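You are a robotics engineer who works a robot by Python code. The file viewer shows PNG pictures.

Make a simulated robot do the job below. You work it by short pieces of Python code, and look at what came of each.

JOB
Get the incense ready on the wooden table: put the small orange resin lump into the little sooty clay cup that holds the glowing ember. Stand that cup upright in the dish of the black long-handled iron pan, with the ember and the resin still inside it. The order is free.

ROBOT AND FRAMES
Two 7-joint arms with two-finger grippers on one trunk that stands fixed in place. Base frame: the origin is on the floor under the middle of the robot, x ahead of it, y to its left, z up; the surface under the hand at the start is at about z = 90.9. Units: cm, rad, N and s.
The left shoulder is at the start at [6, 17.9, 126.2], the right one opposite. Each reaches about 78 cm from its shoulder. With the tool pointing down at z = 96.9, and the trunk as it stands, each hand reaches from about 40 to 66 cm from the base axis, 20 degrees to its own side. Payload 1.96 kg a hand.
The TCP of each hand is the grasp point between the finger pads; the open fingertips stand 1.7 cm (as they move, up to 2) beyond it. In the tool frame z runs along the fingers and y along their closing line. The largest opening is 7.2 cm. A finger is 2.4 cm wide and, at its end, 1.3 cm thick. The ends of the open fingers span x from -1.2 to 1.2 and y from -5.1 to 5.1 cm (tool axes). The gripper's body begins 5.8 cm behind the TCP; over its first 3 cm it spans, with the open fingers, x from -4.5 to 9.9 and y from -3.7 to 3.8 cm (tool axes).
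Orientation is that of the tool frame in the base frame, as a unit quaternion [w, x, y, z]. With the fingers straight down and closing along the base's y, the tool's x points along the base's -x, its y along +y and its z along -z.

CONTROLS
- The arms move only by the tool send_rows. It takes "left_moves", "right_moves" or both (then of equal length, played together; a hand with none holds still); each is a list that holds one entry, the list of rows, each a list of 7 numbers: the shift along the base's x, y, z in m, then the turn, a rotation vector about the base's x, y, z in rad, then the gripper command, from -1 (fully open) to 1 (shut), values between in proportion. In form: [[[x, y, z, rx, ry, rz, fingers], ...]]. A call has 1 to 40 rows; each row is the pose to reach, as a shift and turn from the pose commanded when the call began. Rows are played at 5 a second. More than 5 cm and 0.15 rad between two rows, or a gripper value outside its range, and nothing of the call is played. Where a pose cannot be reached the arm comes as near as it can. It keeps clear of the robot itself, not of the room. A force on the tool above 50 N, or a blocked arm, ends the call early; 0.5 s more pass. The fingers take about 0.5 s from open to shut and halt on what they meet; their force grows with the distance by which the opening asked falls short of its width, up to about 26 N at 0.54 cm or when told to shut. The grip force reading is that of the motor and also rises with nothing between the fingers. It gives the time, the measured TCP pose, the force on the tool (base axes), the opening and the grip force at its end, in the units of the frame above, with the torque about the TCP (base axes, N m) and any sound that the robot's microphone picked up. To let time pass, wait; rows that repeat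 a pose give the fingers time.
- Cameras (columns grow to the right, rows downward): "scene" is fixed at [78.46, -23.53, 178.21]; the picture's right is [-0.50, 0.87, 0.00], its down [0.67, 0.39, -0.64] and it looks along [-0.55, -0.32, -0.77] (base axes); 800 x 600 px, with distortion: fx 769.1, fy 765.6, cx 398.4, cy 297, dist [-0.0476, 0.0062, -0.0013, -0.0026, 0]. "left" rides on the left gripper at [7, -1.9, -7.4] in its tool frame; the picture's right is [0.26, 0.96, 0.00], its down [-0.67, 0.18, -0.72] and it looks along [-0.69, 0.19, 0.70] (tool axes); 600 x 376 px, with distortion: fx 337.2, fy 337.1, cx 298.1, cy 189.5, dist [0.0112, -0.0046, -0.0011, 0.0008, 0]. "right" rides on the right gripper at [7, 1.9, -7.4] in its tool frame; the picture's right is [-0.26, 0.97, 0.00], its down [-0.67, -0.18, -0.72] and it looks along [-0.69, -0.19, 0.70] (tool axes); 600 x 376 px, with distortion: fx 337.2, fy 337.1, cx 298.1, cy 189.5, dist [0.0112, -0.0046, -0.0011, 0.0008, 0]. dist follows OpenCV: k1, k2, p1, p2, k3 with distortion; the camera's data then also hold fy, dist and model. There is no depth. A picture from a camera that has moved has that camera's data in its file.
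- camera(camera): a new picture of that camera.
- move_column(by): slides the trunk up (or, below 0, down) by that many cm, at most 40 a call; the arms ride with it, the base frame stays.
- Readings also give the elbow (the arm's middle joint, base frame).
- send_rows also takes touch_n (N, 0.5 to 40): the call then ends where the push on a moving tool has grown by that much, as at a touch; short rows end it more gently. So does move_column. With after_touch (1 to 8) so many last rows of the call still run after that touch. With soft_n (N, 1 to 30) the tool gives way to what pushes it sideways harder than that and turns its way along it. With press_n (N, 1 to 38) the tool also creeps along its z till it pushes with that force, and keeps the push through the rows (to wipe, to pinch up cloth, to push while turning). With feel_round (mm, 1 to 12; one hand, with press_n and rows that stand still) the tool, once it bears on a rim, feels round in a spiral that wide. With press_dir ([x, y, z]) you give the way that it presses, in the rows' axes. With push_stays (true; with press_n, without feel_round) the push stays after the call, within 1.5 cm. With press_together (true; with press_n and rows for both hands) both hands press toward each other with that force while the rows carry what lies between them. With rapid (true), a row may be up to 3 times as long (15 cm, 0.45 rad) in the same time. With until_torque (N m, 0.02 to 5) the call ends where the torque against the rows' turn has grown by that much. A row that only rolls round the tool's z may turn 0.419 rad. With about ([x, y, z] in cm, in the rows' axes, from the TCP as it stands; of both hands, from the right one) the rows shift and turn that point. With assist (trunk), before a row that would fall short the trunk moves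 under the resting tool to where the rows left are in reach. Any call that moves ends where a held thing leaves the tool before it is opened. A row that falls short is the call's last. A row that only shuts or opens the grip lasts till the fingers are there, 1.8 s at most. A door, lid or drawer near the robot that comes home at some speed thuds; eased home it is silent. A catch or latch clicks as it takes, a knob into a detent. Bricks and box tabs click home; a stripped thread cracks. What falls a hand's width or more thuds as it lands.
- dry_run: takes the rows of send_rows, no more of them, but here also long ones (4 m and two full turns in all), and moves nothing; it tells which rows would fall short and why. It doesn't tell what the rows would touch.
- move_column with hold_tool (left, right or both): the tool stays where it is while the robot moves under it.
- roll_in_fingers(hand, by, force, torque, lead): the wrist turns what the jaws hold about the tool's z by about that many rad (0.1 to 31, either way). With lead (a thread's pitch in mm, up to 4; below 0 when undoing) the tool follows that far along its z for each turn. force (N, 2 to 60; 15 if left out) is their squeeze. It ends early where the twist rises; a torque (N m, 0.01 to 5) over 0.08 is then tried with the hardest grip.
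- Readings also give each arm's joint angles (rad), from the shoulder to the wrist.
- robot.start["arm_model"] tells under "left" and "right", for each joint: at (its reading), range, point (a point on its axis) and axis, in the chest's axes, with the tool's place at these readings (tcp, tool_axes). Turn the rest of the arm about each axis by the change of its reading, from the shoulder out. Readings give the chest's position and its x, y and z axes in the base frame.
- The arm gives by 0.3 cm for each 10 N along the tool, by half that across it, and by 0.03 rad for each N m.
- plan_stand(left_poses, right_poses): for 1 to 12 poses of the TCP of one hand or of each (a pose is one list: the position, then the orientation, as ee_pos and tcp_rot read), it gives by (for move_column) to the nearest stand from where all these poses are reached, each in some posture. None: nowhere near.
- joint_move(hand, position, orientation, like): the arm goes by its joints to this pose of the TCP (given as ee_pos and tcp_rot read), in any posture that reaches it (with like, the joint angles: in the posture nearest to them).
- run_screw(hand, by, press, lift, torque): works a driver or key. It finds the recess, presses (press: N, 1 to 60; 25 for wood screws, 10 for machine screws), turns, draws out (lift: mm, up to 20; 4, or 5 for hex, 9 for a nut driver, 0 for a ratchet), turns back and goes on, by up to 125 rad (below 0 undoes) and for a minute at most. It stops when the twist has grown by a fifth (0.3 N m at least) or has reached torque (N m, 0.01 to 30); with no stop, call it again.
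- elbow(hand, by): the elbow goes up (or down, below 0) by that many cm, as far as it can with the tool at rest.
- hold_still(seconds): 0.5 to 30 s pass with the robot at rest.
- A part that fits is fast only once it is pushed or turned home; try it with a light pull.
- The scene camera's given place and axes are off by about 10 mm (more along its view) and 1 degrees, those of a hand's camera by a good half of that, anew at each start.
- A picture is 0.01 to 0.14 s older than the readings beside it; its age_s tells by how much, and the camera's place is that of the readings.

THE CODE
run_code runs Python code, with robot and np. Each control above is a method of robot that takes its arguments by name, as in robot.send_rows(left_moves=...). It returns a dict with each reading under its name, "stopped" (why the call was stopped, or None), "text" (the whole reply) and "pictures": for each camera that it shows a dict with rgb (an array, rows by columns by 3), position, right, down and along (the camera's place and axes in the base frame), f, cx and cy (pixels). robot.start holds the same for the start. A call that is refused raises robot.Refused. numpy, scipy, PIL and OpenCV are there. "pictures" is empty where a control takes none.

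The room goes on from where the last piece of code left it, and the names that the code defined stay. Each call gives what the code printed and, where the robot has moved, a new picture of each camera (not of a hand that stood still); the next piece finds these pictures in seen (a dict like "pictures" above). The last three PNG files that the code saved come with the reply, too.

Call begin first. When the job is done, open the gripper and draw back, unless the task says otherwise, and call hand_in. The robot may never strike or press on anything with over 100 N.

Request:
begin()

```text
The code runs in /workdir/runs/start0.
time_s: 0.0
left_ee_pos: [33.63, -5.74, 117.55]
left_tcp_rot: [0.0, 0.001, 1.0, 0.0]
left_force: [0.0, 0.0, 0.4]
left_ft_torque: [0.01, -0.01, -0.02]
left_grip_width: 7.18
left_finger_force: 0.1
left_joint angles: [-0.682, 0.199, 0.026, 1.998, -0.005, 0.944, 0.71]
left_elbow: [12.88, 12.69, 152.32]
right_ee_pos: [6.91, -62.7, 119.25]
right_tcp_rot: [-0.002, 0.0, 1.0, -0.001]
right_force: [-0.2, -1.1, -0.9]
right_ft_torque: [0.01, 0.01, 0.0]
right_grip_width: 7.22
right_finger_force: 0.1
right_joint angles: [0.703, 0.883, -1.295, 1.567, -2.278, -1.36, 1.047]
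right_elbow: [20.28, -34.25, 142.31]
trunk travel left (down, up): [-80.7, 18.3]
chest position: [0.13, -0.23, 126.07]
chest axes: [[1.0, 0.0002, -0.0007], [-0.0002, 1.0, 0.0019], [0.0007, -0.0019, 1.0]]
at 0 s; pictures: scene, right, left
```

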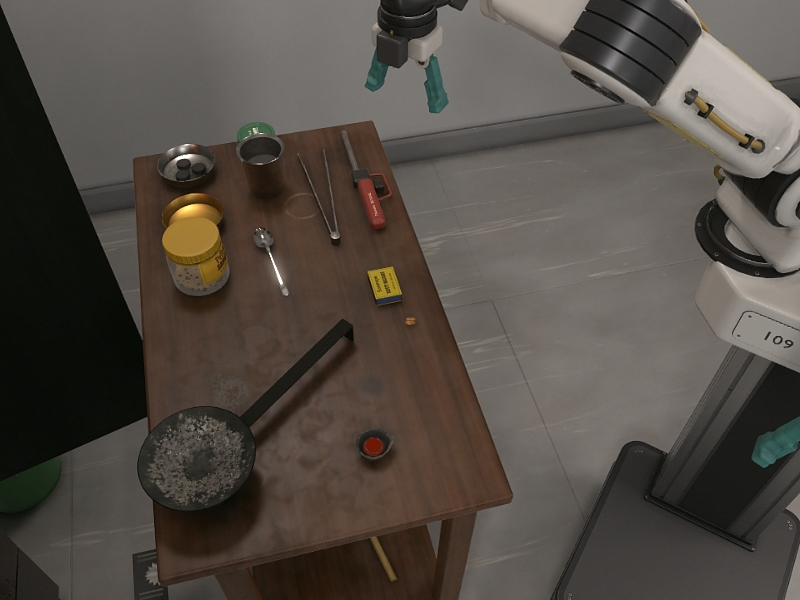

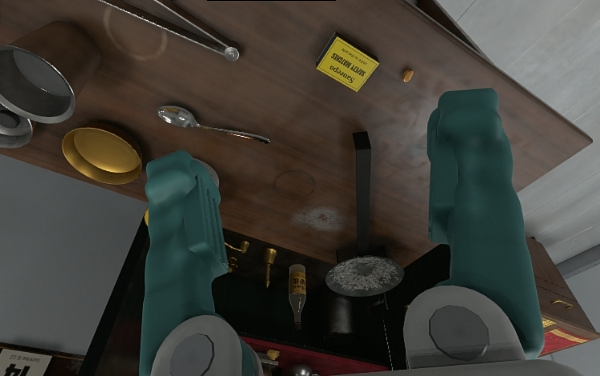

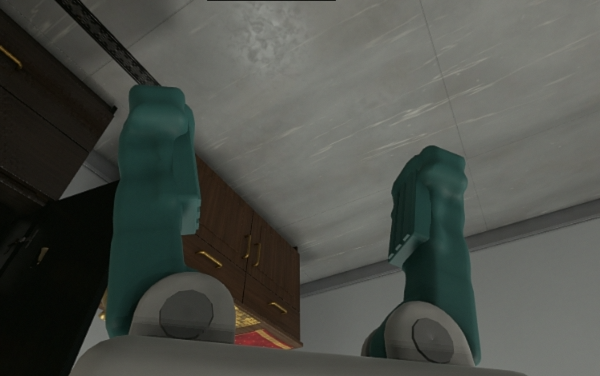

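```python
import numpy as np, cv2
from PIL import Image
from scipy.spatial.transform import Rotation as R
S=robot.start
print(S.keys())
P=S['pictures']
for k,v in P.items():
    print(k,{a:(b if a!='rgb' else b.shape) for a,b in v.items()})
print(S['arm_model'])
im=Image.fromarray(P['scene']['rgb'])
im.crop((120,280,520,600)).resize((1200,960),Image.LANCZOS).save('a.png')
im.crop((120,100,440,340)).resize((1280,960),Image.LANCZOS).save('b.png')
Image.fromarray(P['right']['rgb']).resize((1200,752),Image.LANCZOS).save('c.png')
```

```text
dict_keys(['stopped', 'text', 'time_s', 'left_ee_pos', 'left_tcp_rot', 'left_force', 'left_ft_torque', 'left_grip_width', 'left_finger_force', 'left_joint angles', 'left_elbow', 'right_ee_pos', 'right_tcp_rot', 'right_force', 'right_ft_torque', 'right_grip_width', 'right_finger_force', 'right_joint angles', 'right_elbow', 'trunk travel left (down, up)', 'chest position', 'chest axes', 'pictures', 'arm_model'])
scene {'position': array([ 78.46, -23.53, 178.21]), 'right': array([-0.5002,  0.8659,  0.    ]), 'down': array([ 0.668 ,  0.3858, -0.6363]), 'along': array([-0.551 , -0.3182, -0.7714]), 'f': 769.1, 'cx': 398.4, 'cy': 297.0, 'fy': 765.6, 'dist': array([-0.0476,  0.0062, -0.0013, -0.0026,  0.    ]), 'model': 'radial', 'age_s': 0.022, 'rgb': (600, 800, 3)}
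right {'position': array([-5.0000e-02, -6.0810e+01,  1.2679e+02]), 'right': array([2.613e-01, 9.653e-01, 4.000e-04]), 'down': array([ 0.6748, -0.183 ,  0.715 ]), 'along': array([ 0.6901, -0.1866, -0.6992]), 'f': 337.2, 'cx': 298.1, 'cy': 189.5, 'fy': 337.1, 'dist': array([ 0.0112, -0.0046, -0.0011,  0.0008,  0.    ]), 'model': 'radial', 'age_s': 0.044, 'rgb': (376, 600, 3)}
left {'position': array([ 26.46,  -7.64, 124.93]), 'right': array([-2.635e-01,  9.647e-01,  6.000e-04]), 'down': array([0.6745, 0.1838, 0.715 ]), 'along': array([ 0.6897,  0.1888, -0.6991]), 'f': 337.2, 'cx': 298.1, 'cy': 189.5, 'fy': 337.1, 'dist': array([ 0.0112, -0.0046, -0.0011,  0.0008,  0.    ]), 'model': 'radial', 'age_s': 0.046, 'rgb': (376, 600, 3)}
{'left': {'at': [-0.68225, 0.19897, 0.02548, 1.9977, -0.00541, 0.94422, 0.71052], 'range': [[-2.25147, 2.25147], [-0.31416, 2.70526], [-2.56563, 2.56563], [0.03491, 2.56563], [-2.86234, 2.86234], [-2.00713, 0.95993], [-3.00197, 3.00197]], 'point': [[5.92, 18.07, -9.99], [5.91, 18.09, 0.01], [7.15, 17.09, 7.95], [12.61, 12.57, 25.8], [20.31, 5.96, 22.75], [33.4, -5.32, 10.31], [33.4, -5.34, 3.31]], 'axis': [[-0.0007, 0.0019, 1.0], [0.6305, 0.7762, -0.001], [-0.1528, 0.1229, -0.9806], [0.6497, 0.7602, -0.006], [-0.6146, 0.5299, 0.5844], [0.6521, 0.7581, -0.0016], [-0.0008, 0.0028, 1.0]], 'slides': [False, False, False, False, False, False, False], 'tcp': [33.41, -5.37, -8.49], 'tool_axes': [[-1.0, -0.0002, -0.0008], [-0.0002, 1.0, -0.0028], [0.0008, -0.0028, -1.0]]}, 'right': {'at': [0.70389, 0.88244, -1.29434, 1.56765, -2.27818, -1.35926, 1.0472], 'range': [[-2.25147, 2.25147], [-0.31416, 2.70526], [-2.56563, 2.56563], [0.03491, 2.56563], [-2.86234, 2.86234], [-2.00713, 0.95993], [-3.00197, 3.00197]], 'point': [[5.92, -17.64, -9.92], [5.91, -17.62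, 0.08], [10.68, -21.66, 5.23], [20.1, -34.01, 16.53], [17.24, -44.21, 16.66], [6.84, -62.25, 12.24], [6.84, -62.27, 5.24]], 'axis': [[0.0007, -0.0019, -1.0], [0.6472, 0.7623, -0.001], [0.5883, -0.4987, 0.6365], [0.643, -0.1889, -0.7422], [-0.4886, -0.8475, -0.2076], [-0.8661, 0.4998, -0.002], [0.0005, -0.0031, -1.0]], 'slides': [False, False, False, False, False, False, False], 'tcp': [6.85, -62.31, -6.56], 'tool_axes': [[-1.0, -0.0002, -0.0005], [-0.0002, 1.0, -0.0031], [0.0005, -0.0031, -1.0]]}}
at 0 s; pictures: a.png, b.png, c.png
```

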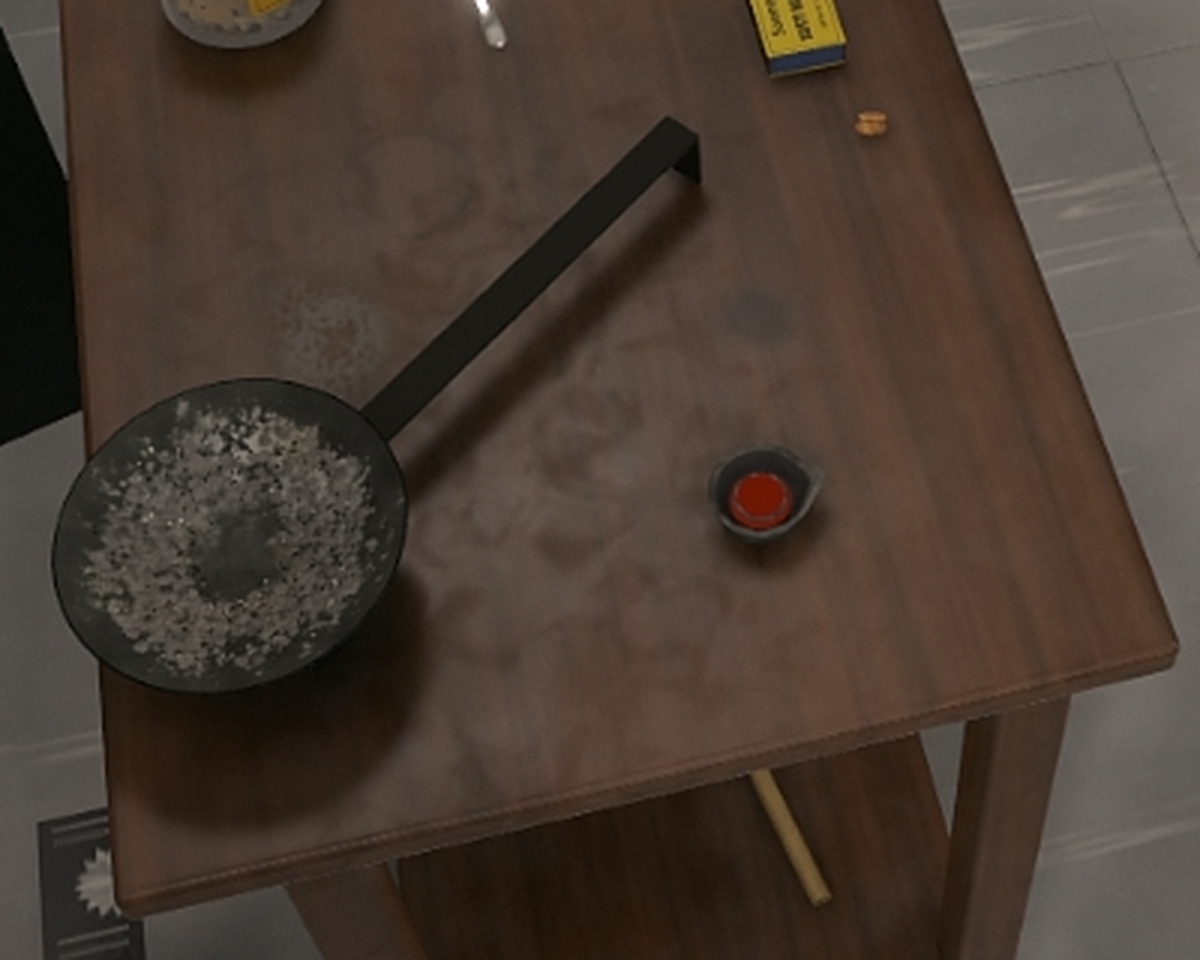

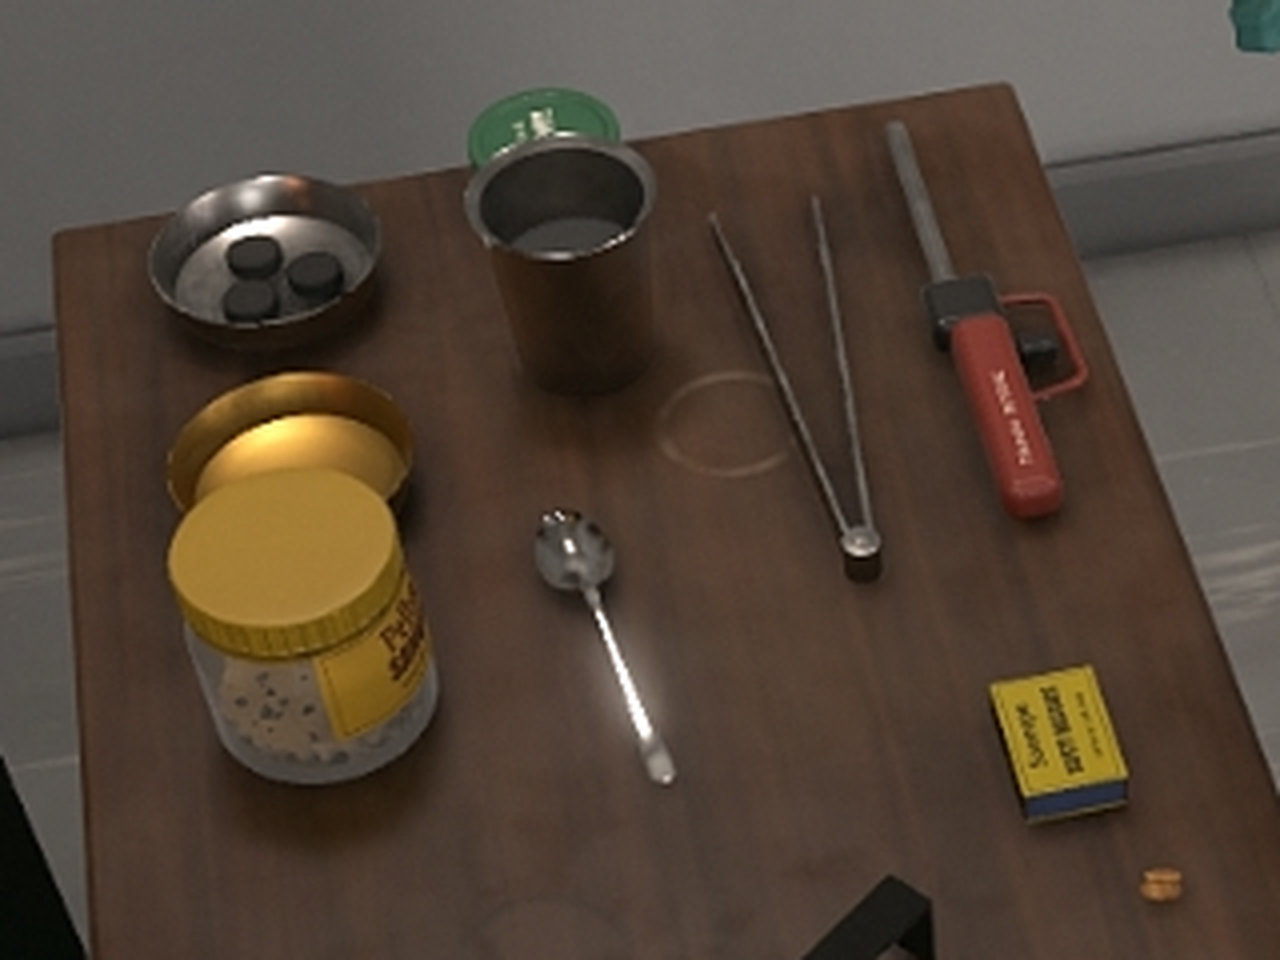

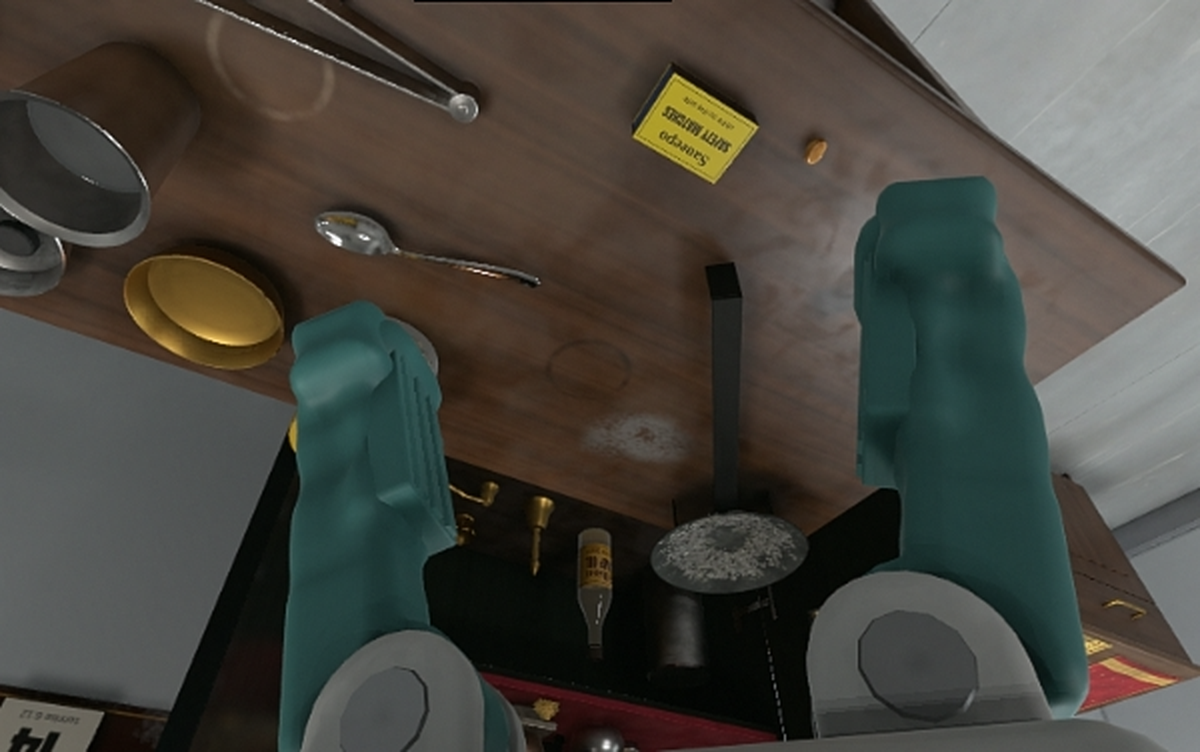

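```python
def ray(c,u,v):
    K=np.array([[c['f'],0,c['cx']],[0,c.get('fy',c['f']),c['cy']],[0,0,1.]])
    p=cv2.undistortPoints(np.array([[[u,v]]],float),K,np.array(c['dist'],float))[0,0]
    d=p[0]*np.array(c['right'])+p[1]*np.array(c['down'])+np.array(c['along'])
    return np.array(c['position'],float),d/np.linalg.norm(d)
def onz(c,u,v,z):
    o,d=ray(c,u,v); return o+d*(z-o[2])/d[2]
def tri(*obs):
    A=np.zeros((3,3));b=np.zeros(3);rs=[]
    for c,u,v in obs:
        o,d=ray(c,u,v);M=np.eye(3)-np.outer(d,d);A+=M;b+=M@o;rs.append((o,M))
    p=np.linalg.solve(A,b)
    return p,[float(np.linalg.norm(M@(p-o))) for o,M in rs]
def proj(c,p):
    q=np.array(p,float)-c['position']
    x=np.array([q@c['right'],q@c['down'],q@c['along']])
    K=np.array([[c['f'],0,c['cx']],[0,c.get('fy',c['f']),c['cy']],[0,0,1.]])
    return cv2.projectPoints(x[None],np.zeros(3),np.zeros(3),K,np.array(c['dist'],float))[0][0,0]
np.set_printoptions(precision=2,suppress=True)
sc,rc=P['scene'],P['right']
print('lump',tri((sc,410.3,321.3),(rc,408,75.5)))
print('corner',tri((sc,512.5,496),(rc,593,141)))
print('tong',tri((sc,335.2,235.5),(rc,231.5,54)))
print('spoon end',tri((sc,286,294.5),(rc,270,141)))
print('pan',tri((sc,196.5,458),(rc,365,275.5)))
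print('handle end',tri((sc,348,322),(rc,362.5,148)))
for n,(u,v) in dict(lump=(410.3,321.3),cup=(374,446),c1=(512.5,496),c2=(159,582),c3=(133,158),c4=(373,121)).items():
    print(n,onz(sc,u,v,90.9))
```

```text
lump (array([ 20.13, -54.55,  92.66]), [0.6441612201728963, 0.6441612201728976])
corner (array([ 36.43, -31.3 ,  91.38]), [0.44305810021155434, 0.4430581002115631])
tong (array([ 12.54, -71.8 ,  93.88]), [0.8392503099689221, 0.8392503099689251])
spoon end (array([ 24.95, -72.16,  92.36]), [1.0033730911378853, 1.0033730911379115])
pan (array([ 53.48, -64.12,  97.01]), [0.962095961569565, 0.9620959615695464])
handle end (array([ 26.48, -60.66,  95.44]), [0.7068242668703169, 0.7068242668703342])
lump [ 19.17 -55.8   90.9 ]
cup [ 38.99 -49.89  90.9 ]
c1 [ 36.47 -31.71  90.9 ]
c2 [ 66.16 -61.94  90.9 ]
c3 [  11.92 -115.23   90.9 ]
c4 [-17.71 -84.38  90.9 ]
at 0 s; pictures: none, as the robot has not moved
```

```python
def q2R(q): return R.from_quat([q[1],q[2],q[3],q[0]])
def R2q(r):
    q=r.as_quat(); return [float(q[3]),float(q[0]),float(q[1]),float(q[2])]
last=S
cmd={'p':np.array(S['right_ee_pos'],float),'R':q2R(S['right_tcp_rot']),'g':-1.0}
def show(r):
    print('t',r.get('time_s'),'stop',r.get('stopped'),'pos',r['right_ee_pos'],'rot',r['right_tcp_rot'],'F',r['right_force'],'T',r['right_ft_torque'],'w',r['right_grip_width'],'gf',r['right_finger_force'],'\n  q',r['right_joint angles'],'elbow',r['right_elbow'],'chest',r['chest position'])
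    for l in r['text'].split('\n'):
        if any(s in l.lower() for s in ['sound','short','heard','micro']): print('  !!',l)
def mkrows(p,Rm=None,g=None,step=2.0,rstep=0.08,hold=0,smooth=True,n=None):
    p=np.array(p,float); Rm=cmd['R'] if Rm is None else Rm; g=cmd['g'] if g is None else g
    d=p-cmd['p']; rv=(Rm*cmd['R'].inv()).as_rotvec()
    k=1.5 if smooth else 1
    if n is None: n=int(max(1,np.ceil(k*np.linalg.norm(d)/step),np.ceil(k*np.linalg.norm(rv)/rstep)))
    rows=[]
    for i in range(1,n+1):
        s=i/n
        if smooth: s=s*s*(3-2*s)
        rows.append([float(x) for x in list(d*s/100)+list(rv*s)]+[float(g)])
    rows+= [rows[-1]]*hold
    return rows,p,Rm,g
def go(p,Rm=None,g=None,step=2.0,rstep=0.08,hold=0,smooth=True,n=None,**kw):
    global last
    rows,p,Rm,g=mkrows(p,Rm,g,step,rstep,hold,smooth,n)
    assert len(rows)<=40,len(rows)
    r=robot.send_rows(right_moves=[rows],**kw); last=r
    cmd['g']=g
    if r['stopped'] or np.linalg.norm(np.array(r['right_ee_pos'])-p)>0.6:
        cmd['p']=np.array(r['right_ee_pos'],float); cmd['R']=q2R(r['right_tcp_rot']); print('NOT AS PLANNED:',r['text'])
    else: cmd['p']=p; cmd['R']=Rm
    show(r); return r
def dry(p,Rm=None,**kw):
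    rows,_,_,_=mkrows(p,Rm,**kw)
    r=robot.dry_run(right_moves=[rows]); print(r['text']); return r
Rdown=R.from_matrix(np.array([[-1,0,0],[0,1,0],[0,0,-1.]]).T)
def Rt(yaw=0,tilt=0):
    # yaw about base z (deg); tilt about tool y (deg), >0 swings the fingers toward tool +x (camera side goes up)
    return R.from_euler('z',yaw,degrees=True)*Rdown*R.from_euler('y',tilt,degrees=True)
views={}
def snap(name,cam='right'):
    r=robot.camera(camera=cam); c=r['pictures'][cam]
    c=dict(c); c['tcp']=np.array(last['right_ee_pos'],float); c['R']=q2R(last['right_tcp_rot'])
    views[name]=c; return c
def crop(c,u,v,w=60,h=None,s=8,fn='a.png'):
    h=h or w
    u0,v0=int(round(u-w)),int(round(v-h))
    im=Image.fromarray(c['rgb']).crop((u0,v0,u0+2*w,v0+2*h)).resize((2*w*s,2*h*s),Image.BICUBIC)
    im.save(fn); print(fn,'origin',u0,v0,'scale',s); return im
dry([17,-55,104],Rt(0))
```

```text
every row is in reach
at 0 s; pictures: scene
```

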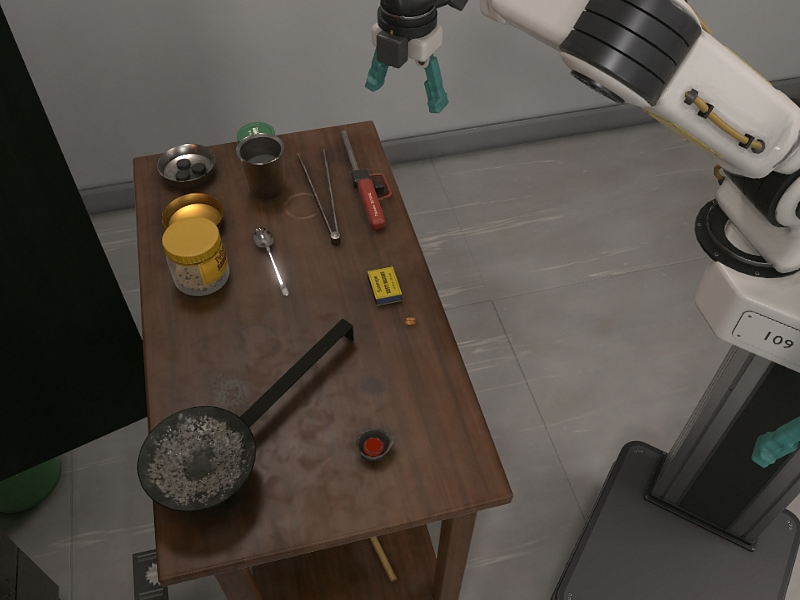

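```python
r=go([17,-55,104],Rt(0),step=3,hold=2)
c=snap('v1')
print({k:v for k,v in c.items() if k not in('rgb','R')})
Image.fromarray(c['rgb']).resize((1200,752),Image.LANCZOS).save('c.png')
```

```text
t 3.1 stop None pos [16.93, -55.04, 104.16] rot [-0.002, 0.0, 1.0, 0.0] F [-0.3, -0.7, 0.0] T [-0.01, -0.03, 0.0] w 7.22 gf 0.1 
  q [0.387, 1.007, -1.096, 1.946, -2.012, -0.981, 1.084] elbow [26.65, -29.87, 139.27] chest [0.18, -0.2, 126.07]
{'position': array([  9.86, -53.05, 111.63]), 'right': array([ 0.26,  0.97, -0.  ]), 'down': array([ 0.68, -0.18,  0.71]), 'along': array([ 0.69, -0.19, -0.7 ]), 'f': 337.2, 'cx': 298.1, 'cy': 189.5, 'fy': 337.1, 'dist': array([ 0.01, -0.  , -0.  ,  0.  ,  0.  ]), 'model': 'radial', 'age_s': 0.022, 'tcp': array([ 16.93, -55.04, 104.16])}
at 3 s; pictures: scene, right, c.png
```

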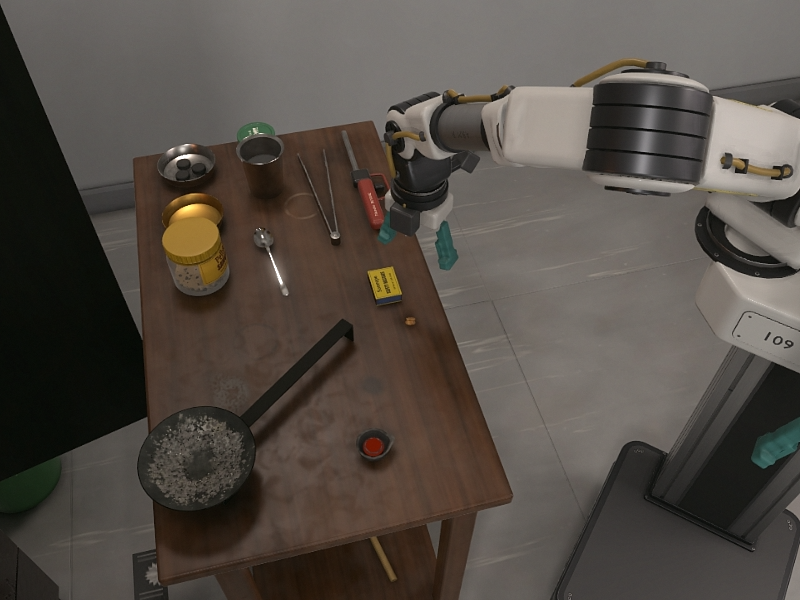

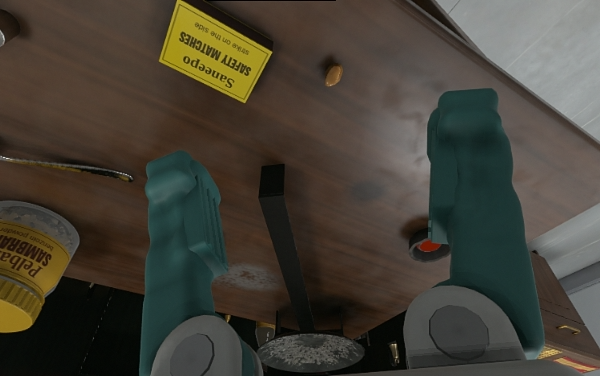

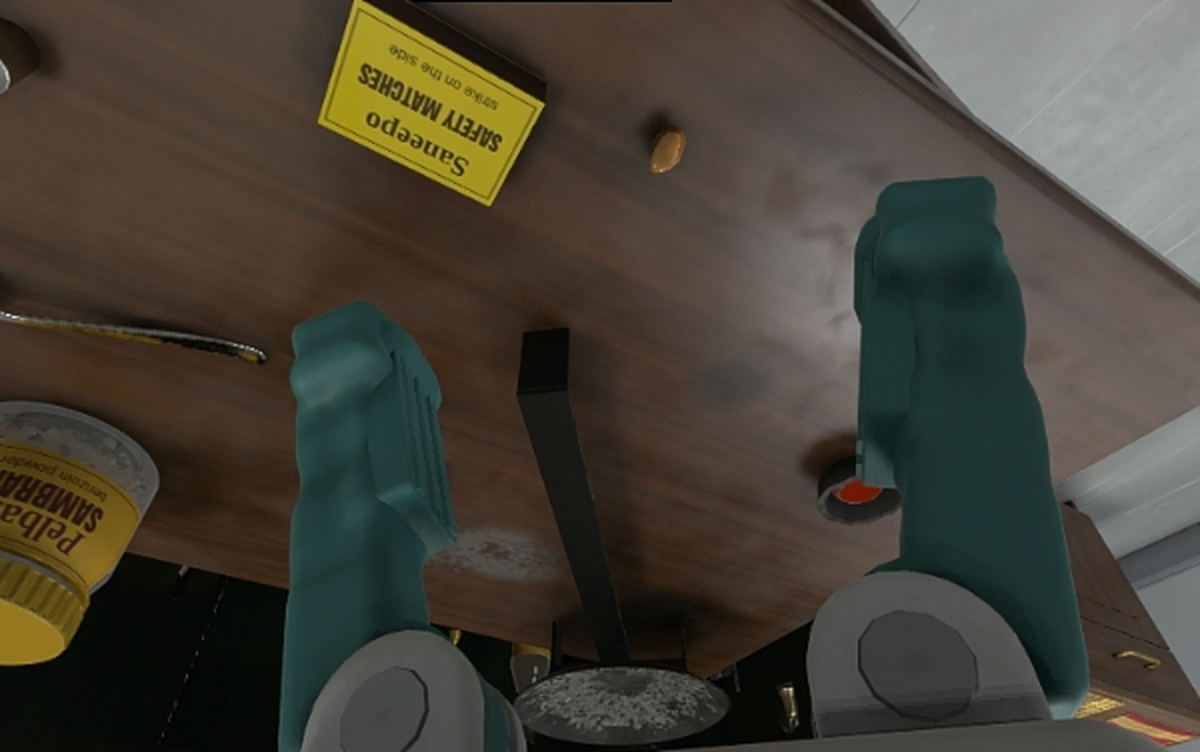

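```python
ims=[]
for i,(p,y) in enumerate([([18,-54,101],-50),([18.5,-57,101],45),([20,-57,101],100),([21,-56,102],160)]):
    r=go(p,Rt(y),step=3,rstep=0.14,hold=3)
    c=snap('y%d'%i); ims.append(c['rgb'])
Image.fromarray(np.vstack([np.hstack(ims[:2]),np.hstack(ims[2:])])).save('c.png')
```

```text
t 5.8 stop None pos [18.0, -53.95, 101.18] rot [-0.001, 0.421, 0.907, -0.001] F [0.3, 0.0, 0.1] T [0.02, -0.03, 0.02] w 7.22 gf 0.0 
  q [0.335, 1.133, -1.098, 1.962, -1.854, -0.995, 1.906] elbow [28.56, -28.89, 136.32] chest [0.04, -0.16, 126.25]
t 10.1 stop None pos [18.52, -57.01, 101.19] rot [0.0, -0.383, 0.924, 0.003] F [-0.5, -0.1, -0.7] T [0.03, 0.0, 0.02] w 7.22 gf 0.1 
  q [0.513, 1.037, -0.935, 1.82, -2.061, -0.906, 0.375] elbow [25.79, -32.01, 138.23] chest [0.04, -0.17, 126.22]
t 13.0 stop None pos [20.0, -56.98, 101.25] rot [-0.001, 0.766, -0.643, -0.004] F [0.3, -0.2, 0.6] T [0.01, -0.02, 0.01] w 7.22 gf 0.1 
  q [0.586, 0.946, -0.792, 1.794, -2.234, -0.82, -0.45] elbow [24.14, -32.96, 140.22] chest [0.06, -0.25, 126.13]
t 16.1 stop None pos [20.98, -55.92, 102.12] rot [0.0, 0.985, -0.175, -0.005] F [0.0, 0.6, -0.6] T [0.01, 0.0, -0.02] w 7.22 gf 0.0 
  q [0.658, 0.82, -0.646, 1.833, -2.438, -0.737, -1.346] elbow [21.77, -32.76, 142.74] chest [0.06, -0.24, 126.13]
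at 16 s; pictures: scene, right, c.png
```

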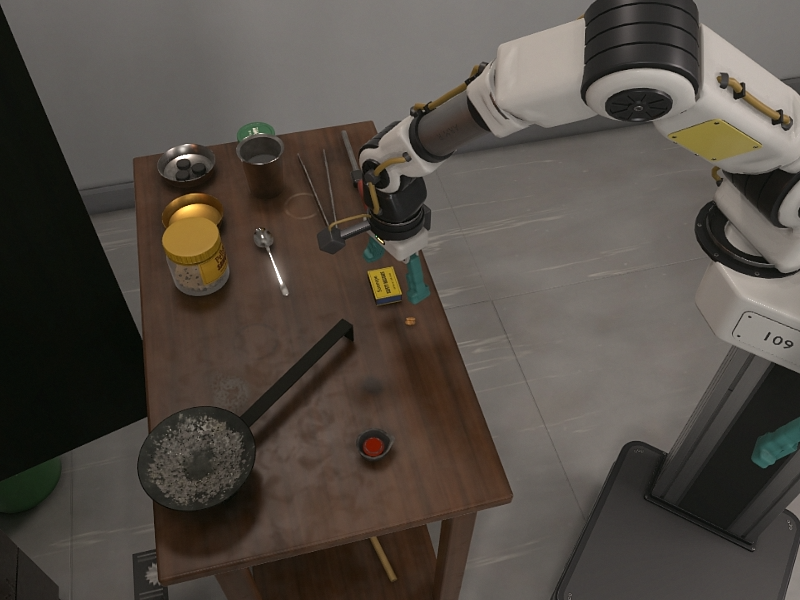

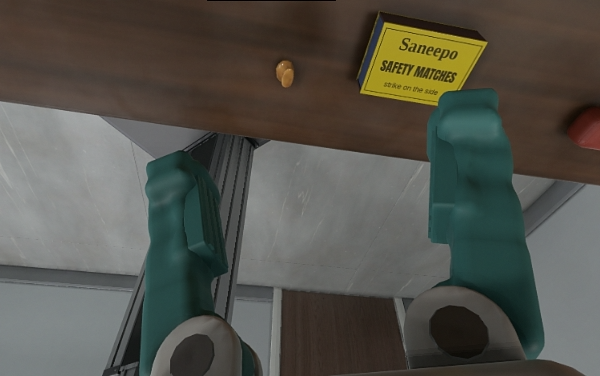

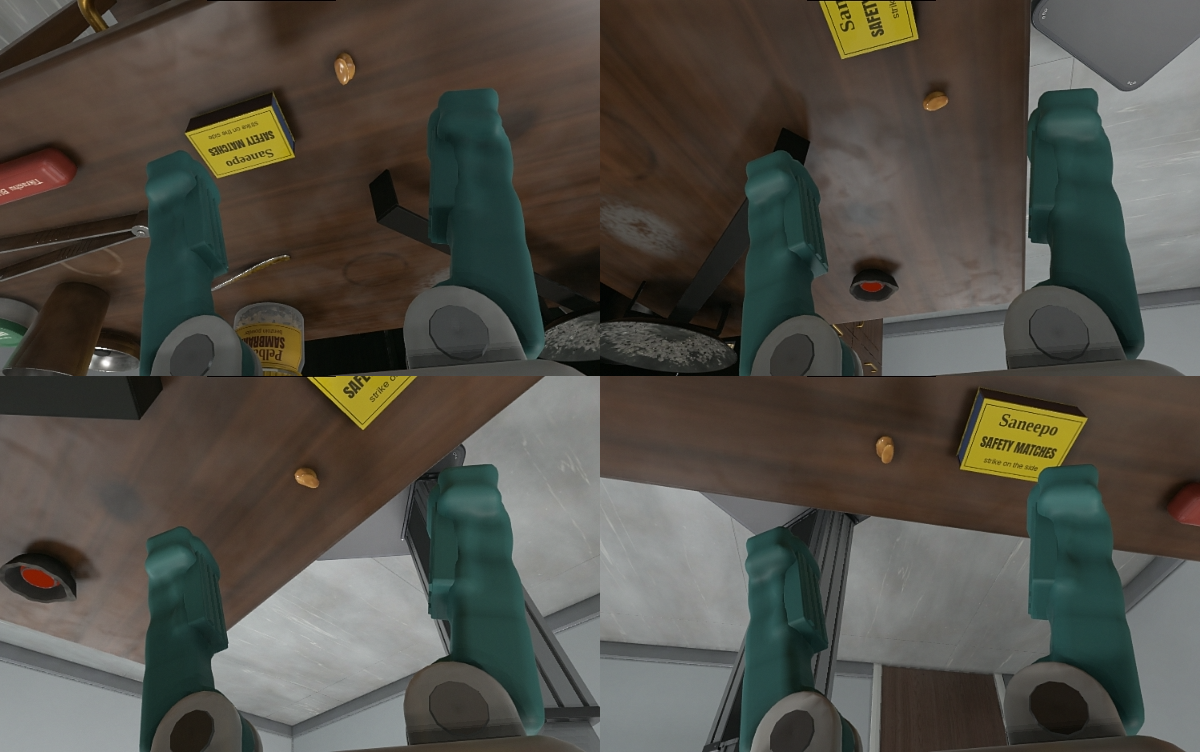

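```python
views['s0']=dict(P['right']); views['s0']['tcp']=np.array(S['right_ee_pos'],float); views['s0']['R']=q2R(S['right_tcp_rot'])
guess={'s0':(408,75.5),'v1':(333,75),'y0':(345,68),'y1':(335,100),'y2':(307,101),'y3':(285,73)}
tiles=[]
lump={}
for k,(u,v) in guess.items():
    c=views[k]; u=int(u);v=int(v)
    sub=c['rgb'][v-25:v+25,u-25:u+25]
    big=cv2.resize(sub,None,fx=8,fy=8,interpolation=cv2.INTER_CUBIC)
    f=big.astype(float)
    m=((f[...,0]-f[...,2])>48).astype(np.uint8)
    m=cv2.morphologyEx(m,cv2.MORPH_CLOSE,np.ones((15,15)))
    cs,_=cv2.findContours(m,cv2.RETR_EXTERNAL,cv2.CHAIN_APPROX_NONE)
    cc=max(cs,key=cv2.contourArea); cc=cv2.convexHull(cc); M=cv2.moments(cc)
    lump[k]=(u-25+(M['m10']/M['m00']+.5)/8-.5,v-25+(M['m01']/M['m00']+.5)/8-.5)
    views[k]['lc']=(cc[:,0]+.5)/8-.5+[u-25,v-25]
    big=big.copy();cv2.drawContours(big,[cc],-1,(0,255,0),1);tiles.append(big)
print(lump)
Image.fromarray(np.vstack([np.hstack(tiles[:3]),np.hstack(tiles[3:])])).save('a.png')
for k in guess:
    c=views[k]; hsv=cv2.cvtColor(c['rgb'],cv2.COLOR_RGB2HSV)
    m=((hsv[...,0]>22)&(hsv[...,0]<35)&(hsv[...,1]>130)&(hsv[...,2]>100)).astype(np.uint8)
    cs,_=cv2.findContours(m,cv2.RETR_EXTERNAL,cv2.CHAIN_APPROX_NONE)
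    for cc in cs:
        if cv2.contourArea(cc)>500: print(k,cv2.approxPolyDP(cv2.convexHull(cc),2.5,True)[:,0].tolist())
print(tri(*[(views[k],*lump[k]) for k in lump]))
```

```text
{'s0': (407.3743928936605, 75.35268617927744), 'v1': (333.73206638418077, 75.71640677966101), 'y0': (344.46603958776376, 68.3945880364251), 'y1': (334.8805380229296, 101.26163346902061), 'y2': (306.21936320969974, 101.83968570315298), 'y3': (284.6648245649977, 73.05102655767708)}
s0 [[338, 37], [376, 61], [358, 90], [317, 69]]
v1 [[177, 0], [271, 51], [245, 102], [159, 61]]
y0 [[294, 156], [216, 177], [185, 134], [270, 106]]
y1 [[317, 37], [241, 57], [220, 2], [309, 1]]
y2 [[415, 0], [363, 53], [308, 2]]
y3 [[360, 91], [384, 22], [486, 42], [460, 89], [436, 105]]
(array([ 20.02, -53.82,  91.84]), [0.235072703682361, 0.2967034279783702, 0.5486636241303428, 0.27130788494119396, 0.4679969968103008, 0.4202958712838476])
at 16 s; pictures: a.png
```

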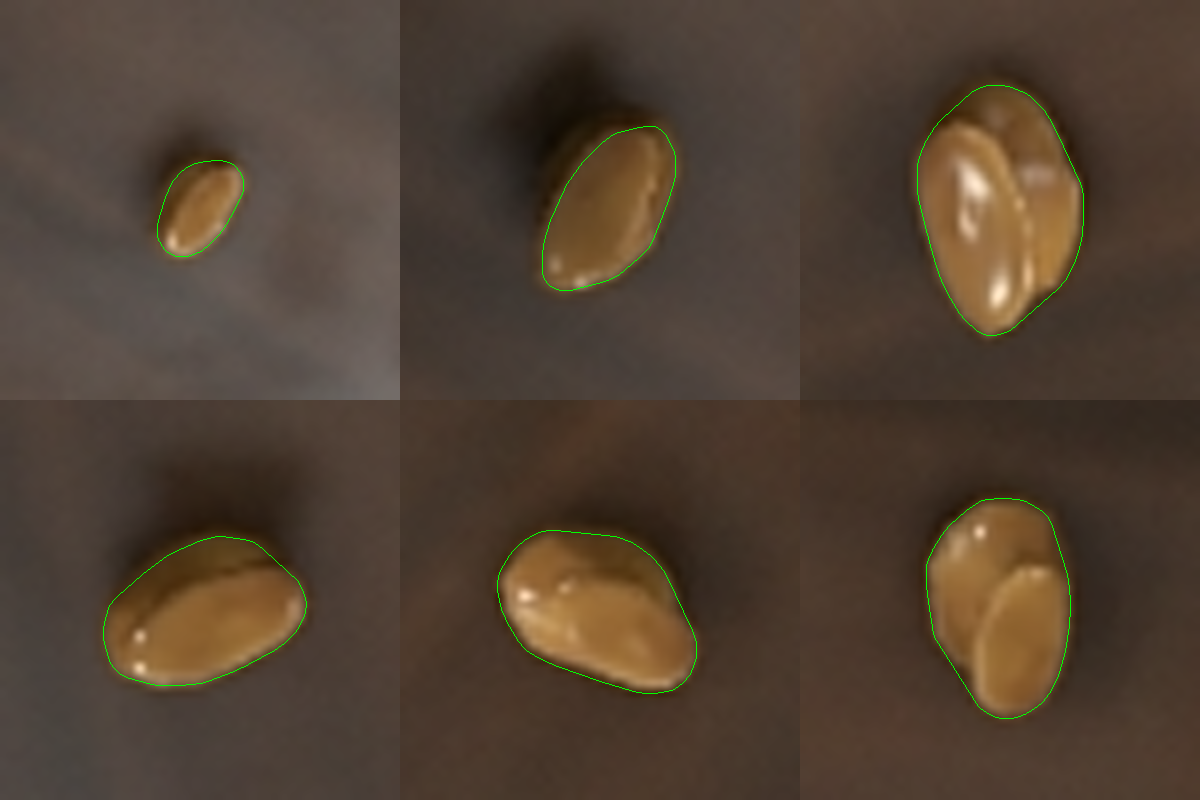

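```python
from scipy.optimize import least_squares
obs={'A':{'y3':(383.5,21.5),'v1':(245.3,102.6),'s0':(358,91),'y0':(294.6,156.4),'y1':(241,57.8)},
'B':{'y3':(487,41.7),'v1':(158.6,61.2),'s0':(316,69)},
'C':{'s0':(338,36.4),'y0':(184.5,133.8)},
'D':{'y3':(359.5,91.6),'v1':(271.8,51),'s0':(377,61),'y0':(270.4,105.6),'y1':(317.7,37.4),'y2':(363,53.7)},
'L':lump}
def corr(c,x):
    d=dict(c); Rm=c['R']; dR=Rm*R.from_rotvec(x[3:6])*Rm.inv()
    d['position']=np.array(c['position'])+Rm.apply(x[:3])
    for k in('right','down','along'): d[k]=dR.apply(np.array(c[k]))
    return d
def fit(obs):
    names=list(obs)
    p0=np.concatenate([tri(*[(views[k],*uv) for k,uv in obs[n].items()])[0] for n in names])
    def res(x):
        out=list(x[:3]/0.4)+list(x[3:6]/0.008)
        for i,n in enumerate(names):
            for k,uv in obs[n].items():
                out+=list((proj(corr(views[k],x),x[6+3*i:9+3*i])-uv)/(1.5 if n=='L' else 0.8))
        return np.array(out)
    s=least_squares(res,np.r_[np.zeros(6),p0],x_scale=np.r_[[.4]*3,[.008]*3,np.ones(len(p0))],diff_step=None)
    cov=np.linalg.inv(s.jac.T@s.jac)
    print('offs',s.x[:3],np.degrees(s.x[3:6]),'sd',np.sqrt(np.diag(cov))[:3],'rms',np.sqrt(np.mean(s.fun[6:]**2)))
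    for i,n in enumerate(names): print(n,s.x[6+3*i:9+3*i],np.sqrt(np.diag(cov))[6+3*i:9+3*i])
    print(s.fun[6:])
    return s.x
X=fit(obs)
```

```text
offs [ 0.07 -0.68  0.01] [-0.69  0.26 -0.48] sd [0.11 0.08 0.4 ] rms 1.0856445820648188
A [ 19.91 -59.62  92.62] [0.04 0.06 0.45]
B [ 16.08 -63.4   92.71] [0.08 0.09 0.45]
C [ 13.57 -60.66  92.78] [0.09 0.09 0.44]
D [ 17.22 -56.99  92.64] [0.04 0.03 0.45]
L [ 20.1  -53.92  91.55] [0.04 0.04 0.46]
[ 1.04 -0.85  0.38  1.09 -1.56 -0.53 -1.67 -1.16  1.34  1.42  0.67  0.02
  0.73  0.88  0.15 -2.05 -0.16  0.66 -0.24 -0.33  1.52  0.35  0.46  1.25
  2.    1.03 -2.61 -1.15  1.12 -0.03 -2.44 -0.95 -0.11 -0.31 -0.16  0.31
 -1.46 -0.79  0.34  0.85 -1.2   0.48  0.61 -0.37]
at 16 s; pictures: none, as the robot has not moved
```

```python
L=X[-3:].copy()
g=np.arange(-1.2,1.2,0.04)
G=np.stack(np.meshgrid(g,g,g,indexing='ij'),-1).reshape(-1,3)
keep=np.ones(len(G),bool)
def projn(c,Pn):
    q=Pn-c['position']; x=np.stack([q@c['right'],q@c['down'],q@c['along']],-1)
    K=np.array([[c['f'],0,c['cx']],[0,c.get('fy',c['f']),c['cy']],[0,0,1.]])
    return cv2.projectPoints(x,np.zeros(3),np.zeros(3),K,np.array(c['dist'],float))[0][:,0]
from scipy.spatial import Delaunay
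for k in ['y0','y1','y2','y3']:
    c=corr(views[k],X); uv=projn(c,G+L)-proj(c,L)+lump[k]
    keep&=Delaunay(views[k]['lc']).find_simplex(uv)>=0
H=G[keep]; print(H.min(0),H.max(0))
for a in range(0,180,15):
    d=np.array([np.cos(np.radians(a)),np.sin(np.radians(a)),0]); print(a,np.ptp(H@d).round(2))
w,v=np.linalg.eigh(np.cov(H.T)); print(np.sqrt(w*5)*2,v)
```

```text
[-0.64 -0.64 -1.2 ] [0.64 0.6  1.16]
0 1.28
15 1.22
30 1.1
45 1.02
60 1.02
75 1.15
90 1.24
105 1.38
120 1.43
135 1.41
150 1.45
165 1.41
[0.89 1.38 2.18] [[ 0.63 -0.77 -0.13]
 [ 0.73  0.64 -0.23]
 [ 0.26  0.05  0.96]]
at 16 s; pictures: none, as the robot has not moved
```

```python
ims=[]
for i,(p,y) in enumerate([([39,-49,101],190),([39,-49,100],135),([37,-50,100],60),([36.5,-48,100],-20)]):
    r=go(p,Rt(y),step=3,rstep=0.14,hold=3)
    c=snap('c%d'%i); ims.append(c['rgb'])
Image.fromarray(np.vstack([np.hstack(ims[:2]),np.hstack(ims[2:])])).save('c.png')
```

```text
t 18.8 stop None pos [39.08, -48.88, 101.22] rot [0.001, 0.996, 0.087, -0.003] F [-0.3, -0.2, 0.6] T [-0.02, -0.03, 0.0] w 7.22 gf 0.1 
  q [0.332, 0.923, -0.555, 1.609, -2.522, -0.791, -1.328] elbow [27.5, -27.18, 140.14] chest [0.21, -0.13, 126.19]
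t 21.7 stop None pos [39.08, -48.91, 100.06] rot [0.0, 0.924, -0.383, -0.003] F [0.9, -1.3, -0.5] T [0.0, 0.01, 0.03] w 7.22 gf 0.1 
  q [0.218, 1.028, -0.726, 1.599, -2.293, -0.859, -0.501] elbow [29.39, -25.14, 138.01] chest [0.22, -0.12, 126.19]
t 25.4 stop None pos [36.96, -49.93, 100.21] rot [0.002, -0.499, 0.867, 0.004] F [0.2, 1.2, 0.1] T [0.01, -0.01, 0.0] w 7.22 gf 0.1 
  q [0.138, 1.126, -0.911, 1.634, -2.073, -0.962, 0.644] elbow [30.69, -24.26, 136.17] chest [0.22, -0.12, 126.24]
t 29.1 stop None pos [36.55, -47.88, 100.13] rot [0.001, 0.174, 0.985, 0.0] F [0.2, 0.0, -0.5] T [-0.02, 0.05, 0.03] w 7.22 gf 0.1 
  q [-0.01, 1.197, -1.049, 1.733, -1.902, -1.026, 1.962] elbow [31.66, -20.48, 134.36] chest [0.22, -0.09, 126.14]
at 29 s; pictures: scene, right, c.png
```

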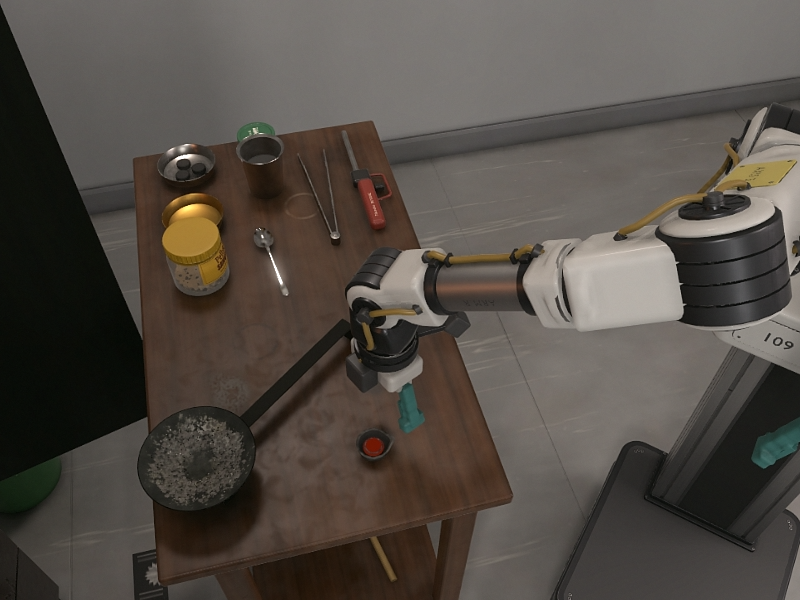

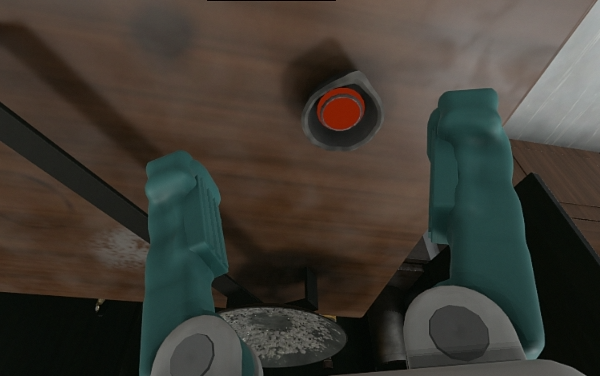

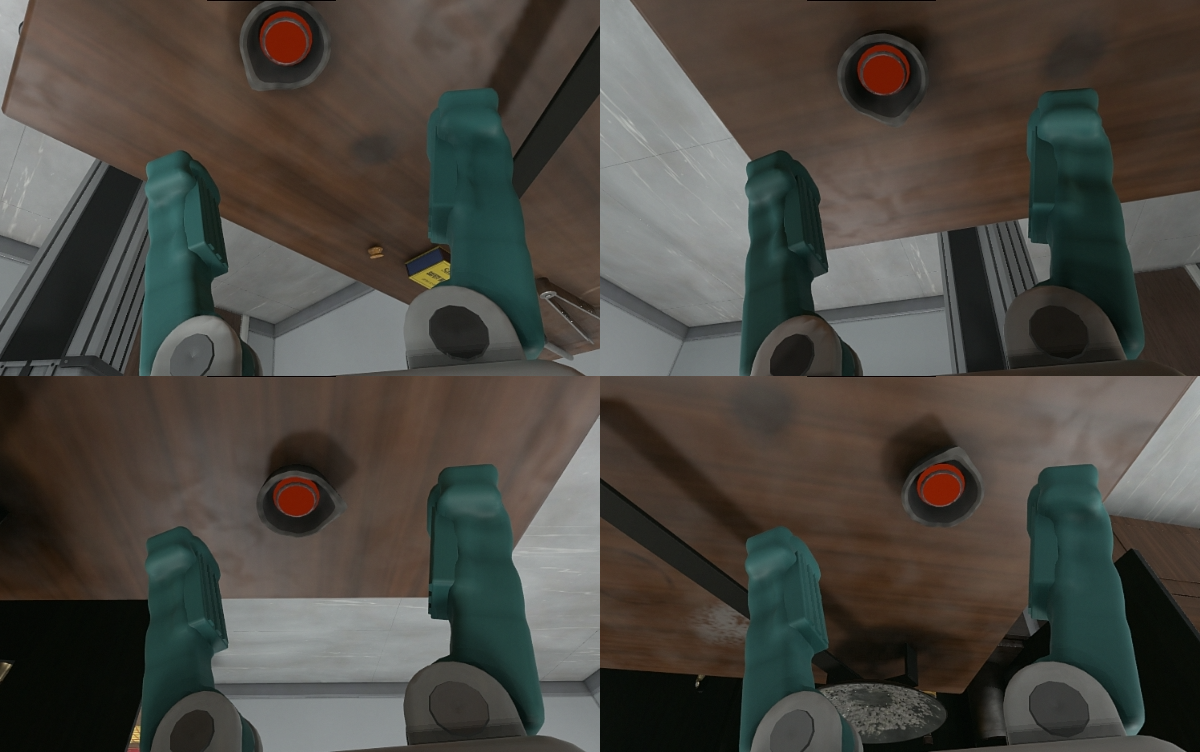

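```python
cg={'c0':(286,45),'c1':(283,75),'c2':(298,122),'c3':(342,110)}
tiles=[]
for k,(u,v) in cg.items():
    im=Image.fromarray(views[k]['rgb']).crop((u-60,v-60,u+60,v+60)).resize((600,600),Image.BICUBIC)
    a=(255*(np.array(im)/255.)**0.6).astype(np.uint8); tiles.append(a)
Image.fromarray(np.vstack([np.hstack(tiles[:2]),np.hstack(tiles[2:])])).save('a.png')
t=[]
for k,(u,v) in {'y1':(274,286),'y2':(40,201),'v1':(428,245)}.items():
    im=Image.fromarray(views[k]['rgb']).crop((u-40,v-40,u+40,v+40)).resize((480,480),Image.BICUBIC)
    t.append((255*(np.array(im)/255.)**0.6).astype(np.uint8))
Image.fromarray(np.hstack(t)).save('b.png')
```

```text
at 29 s; pictures: a.png, b.png
```

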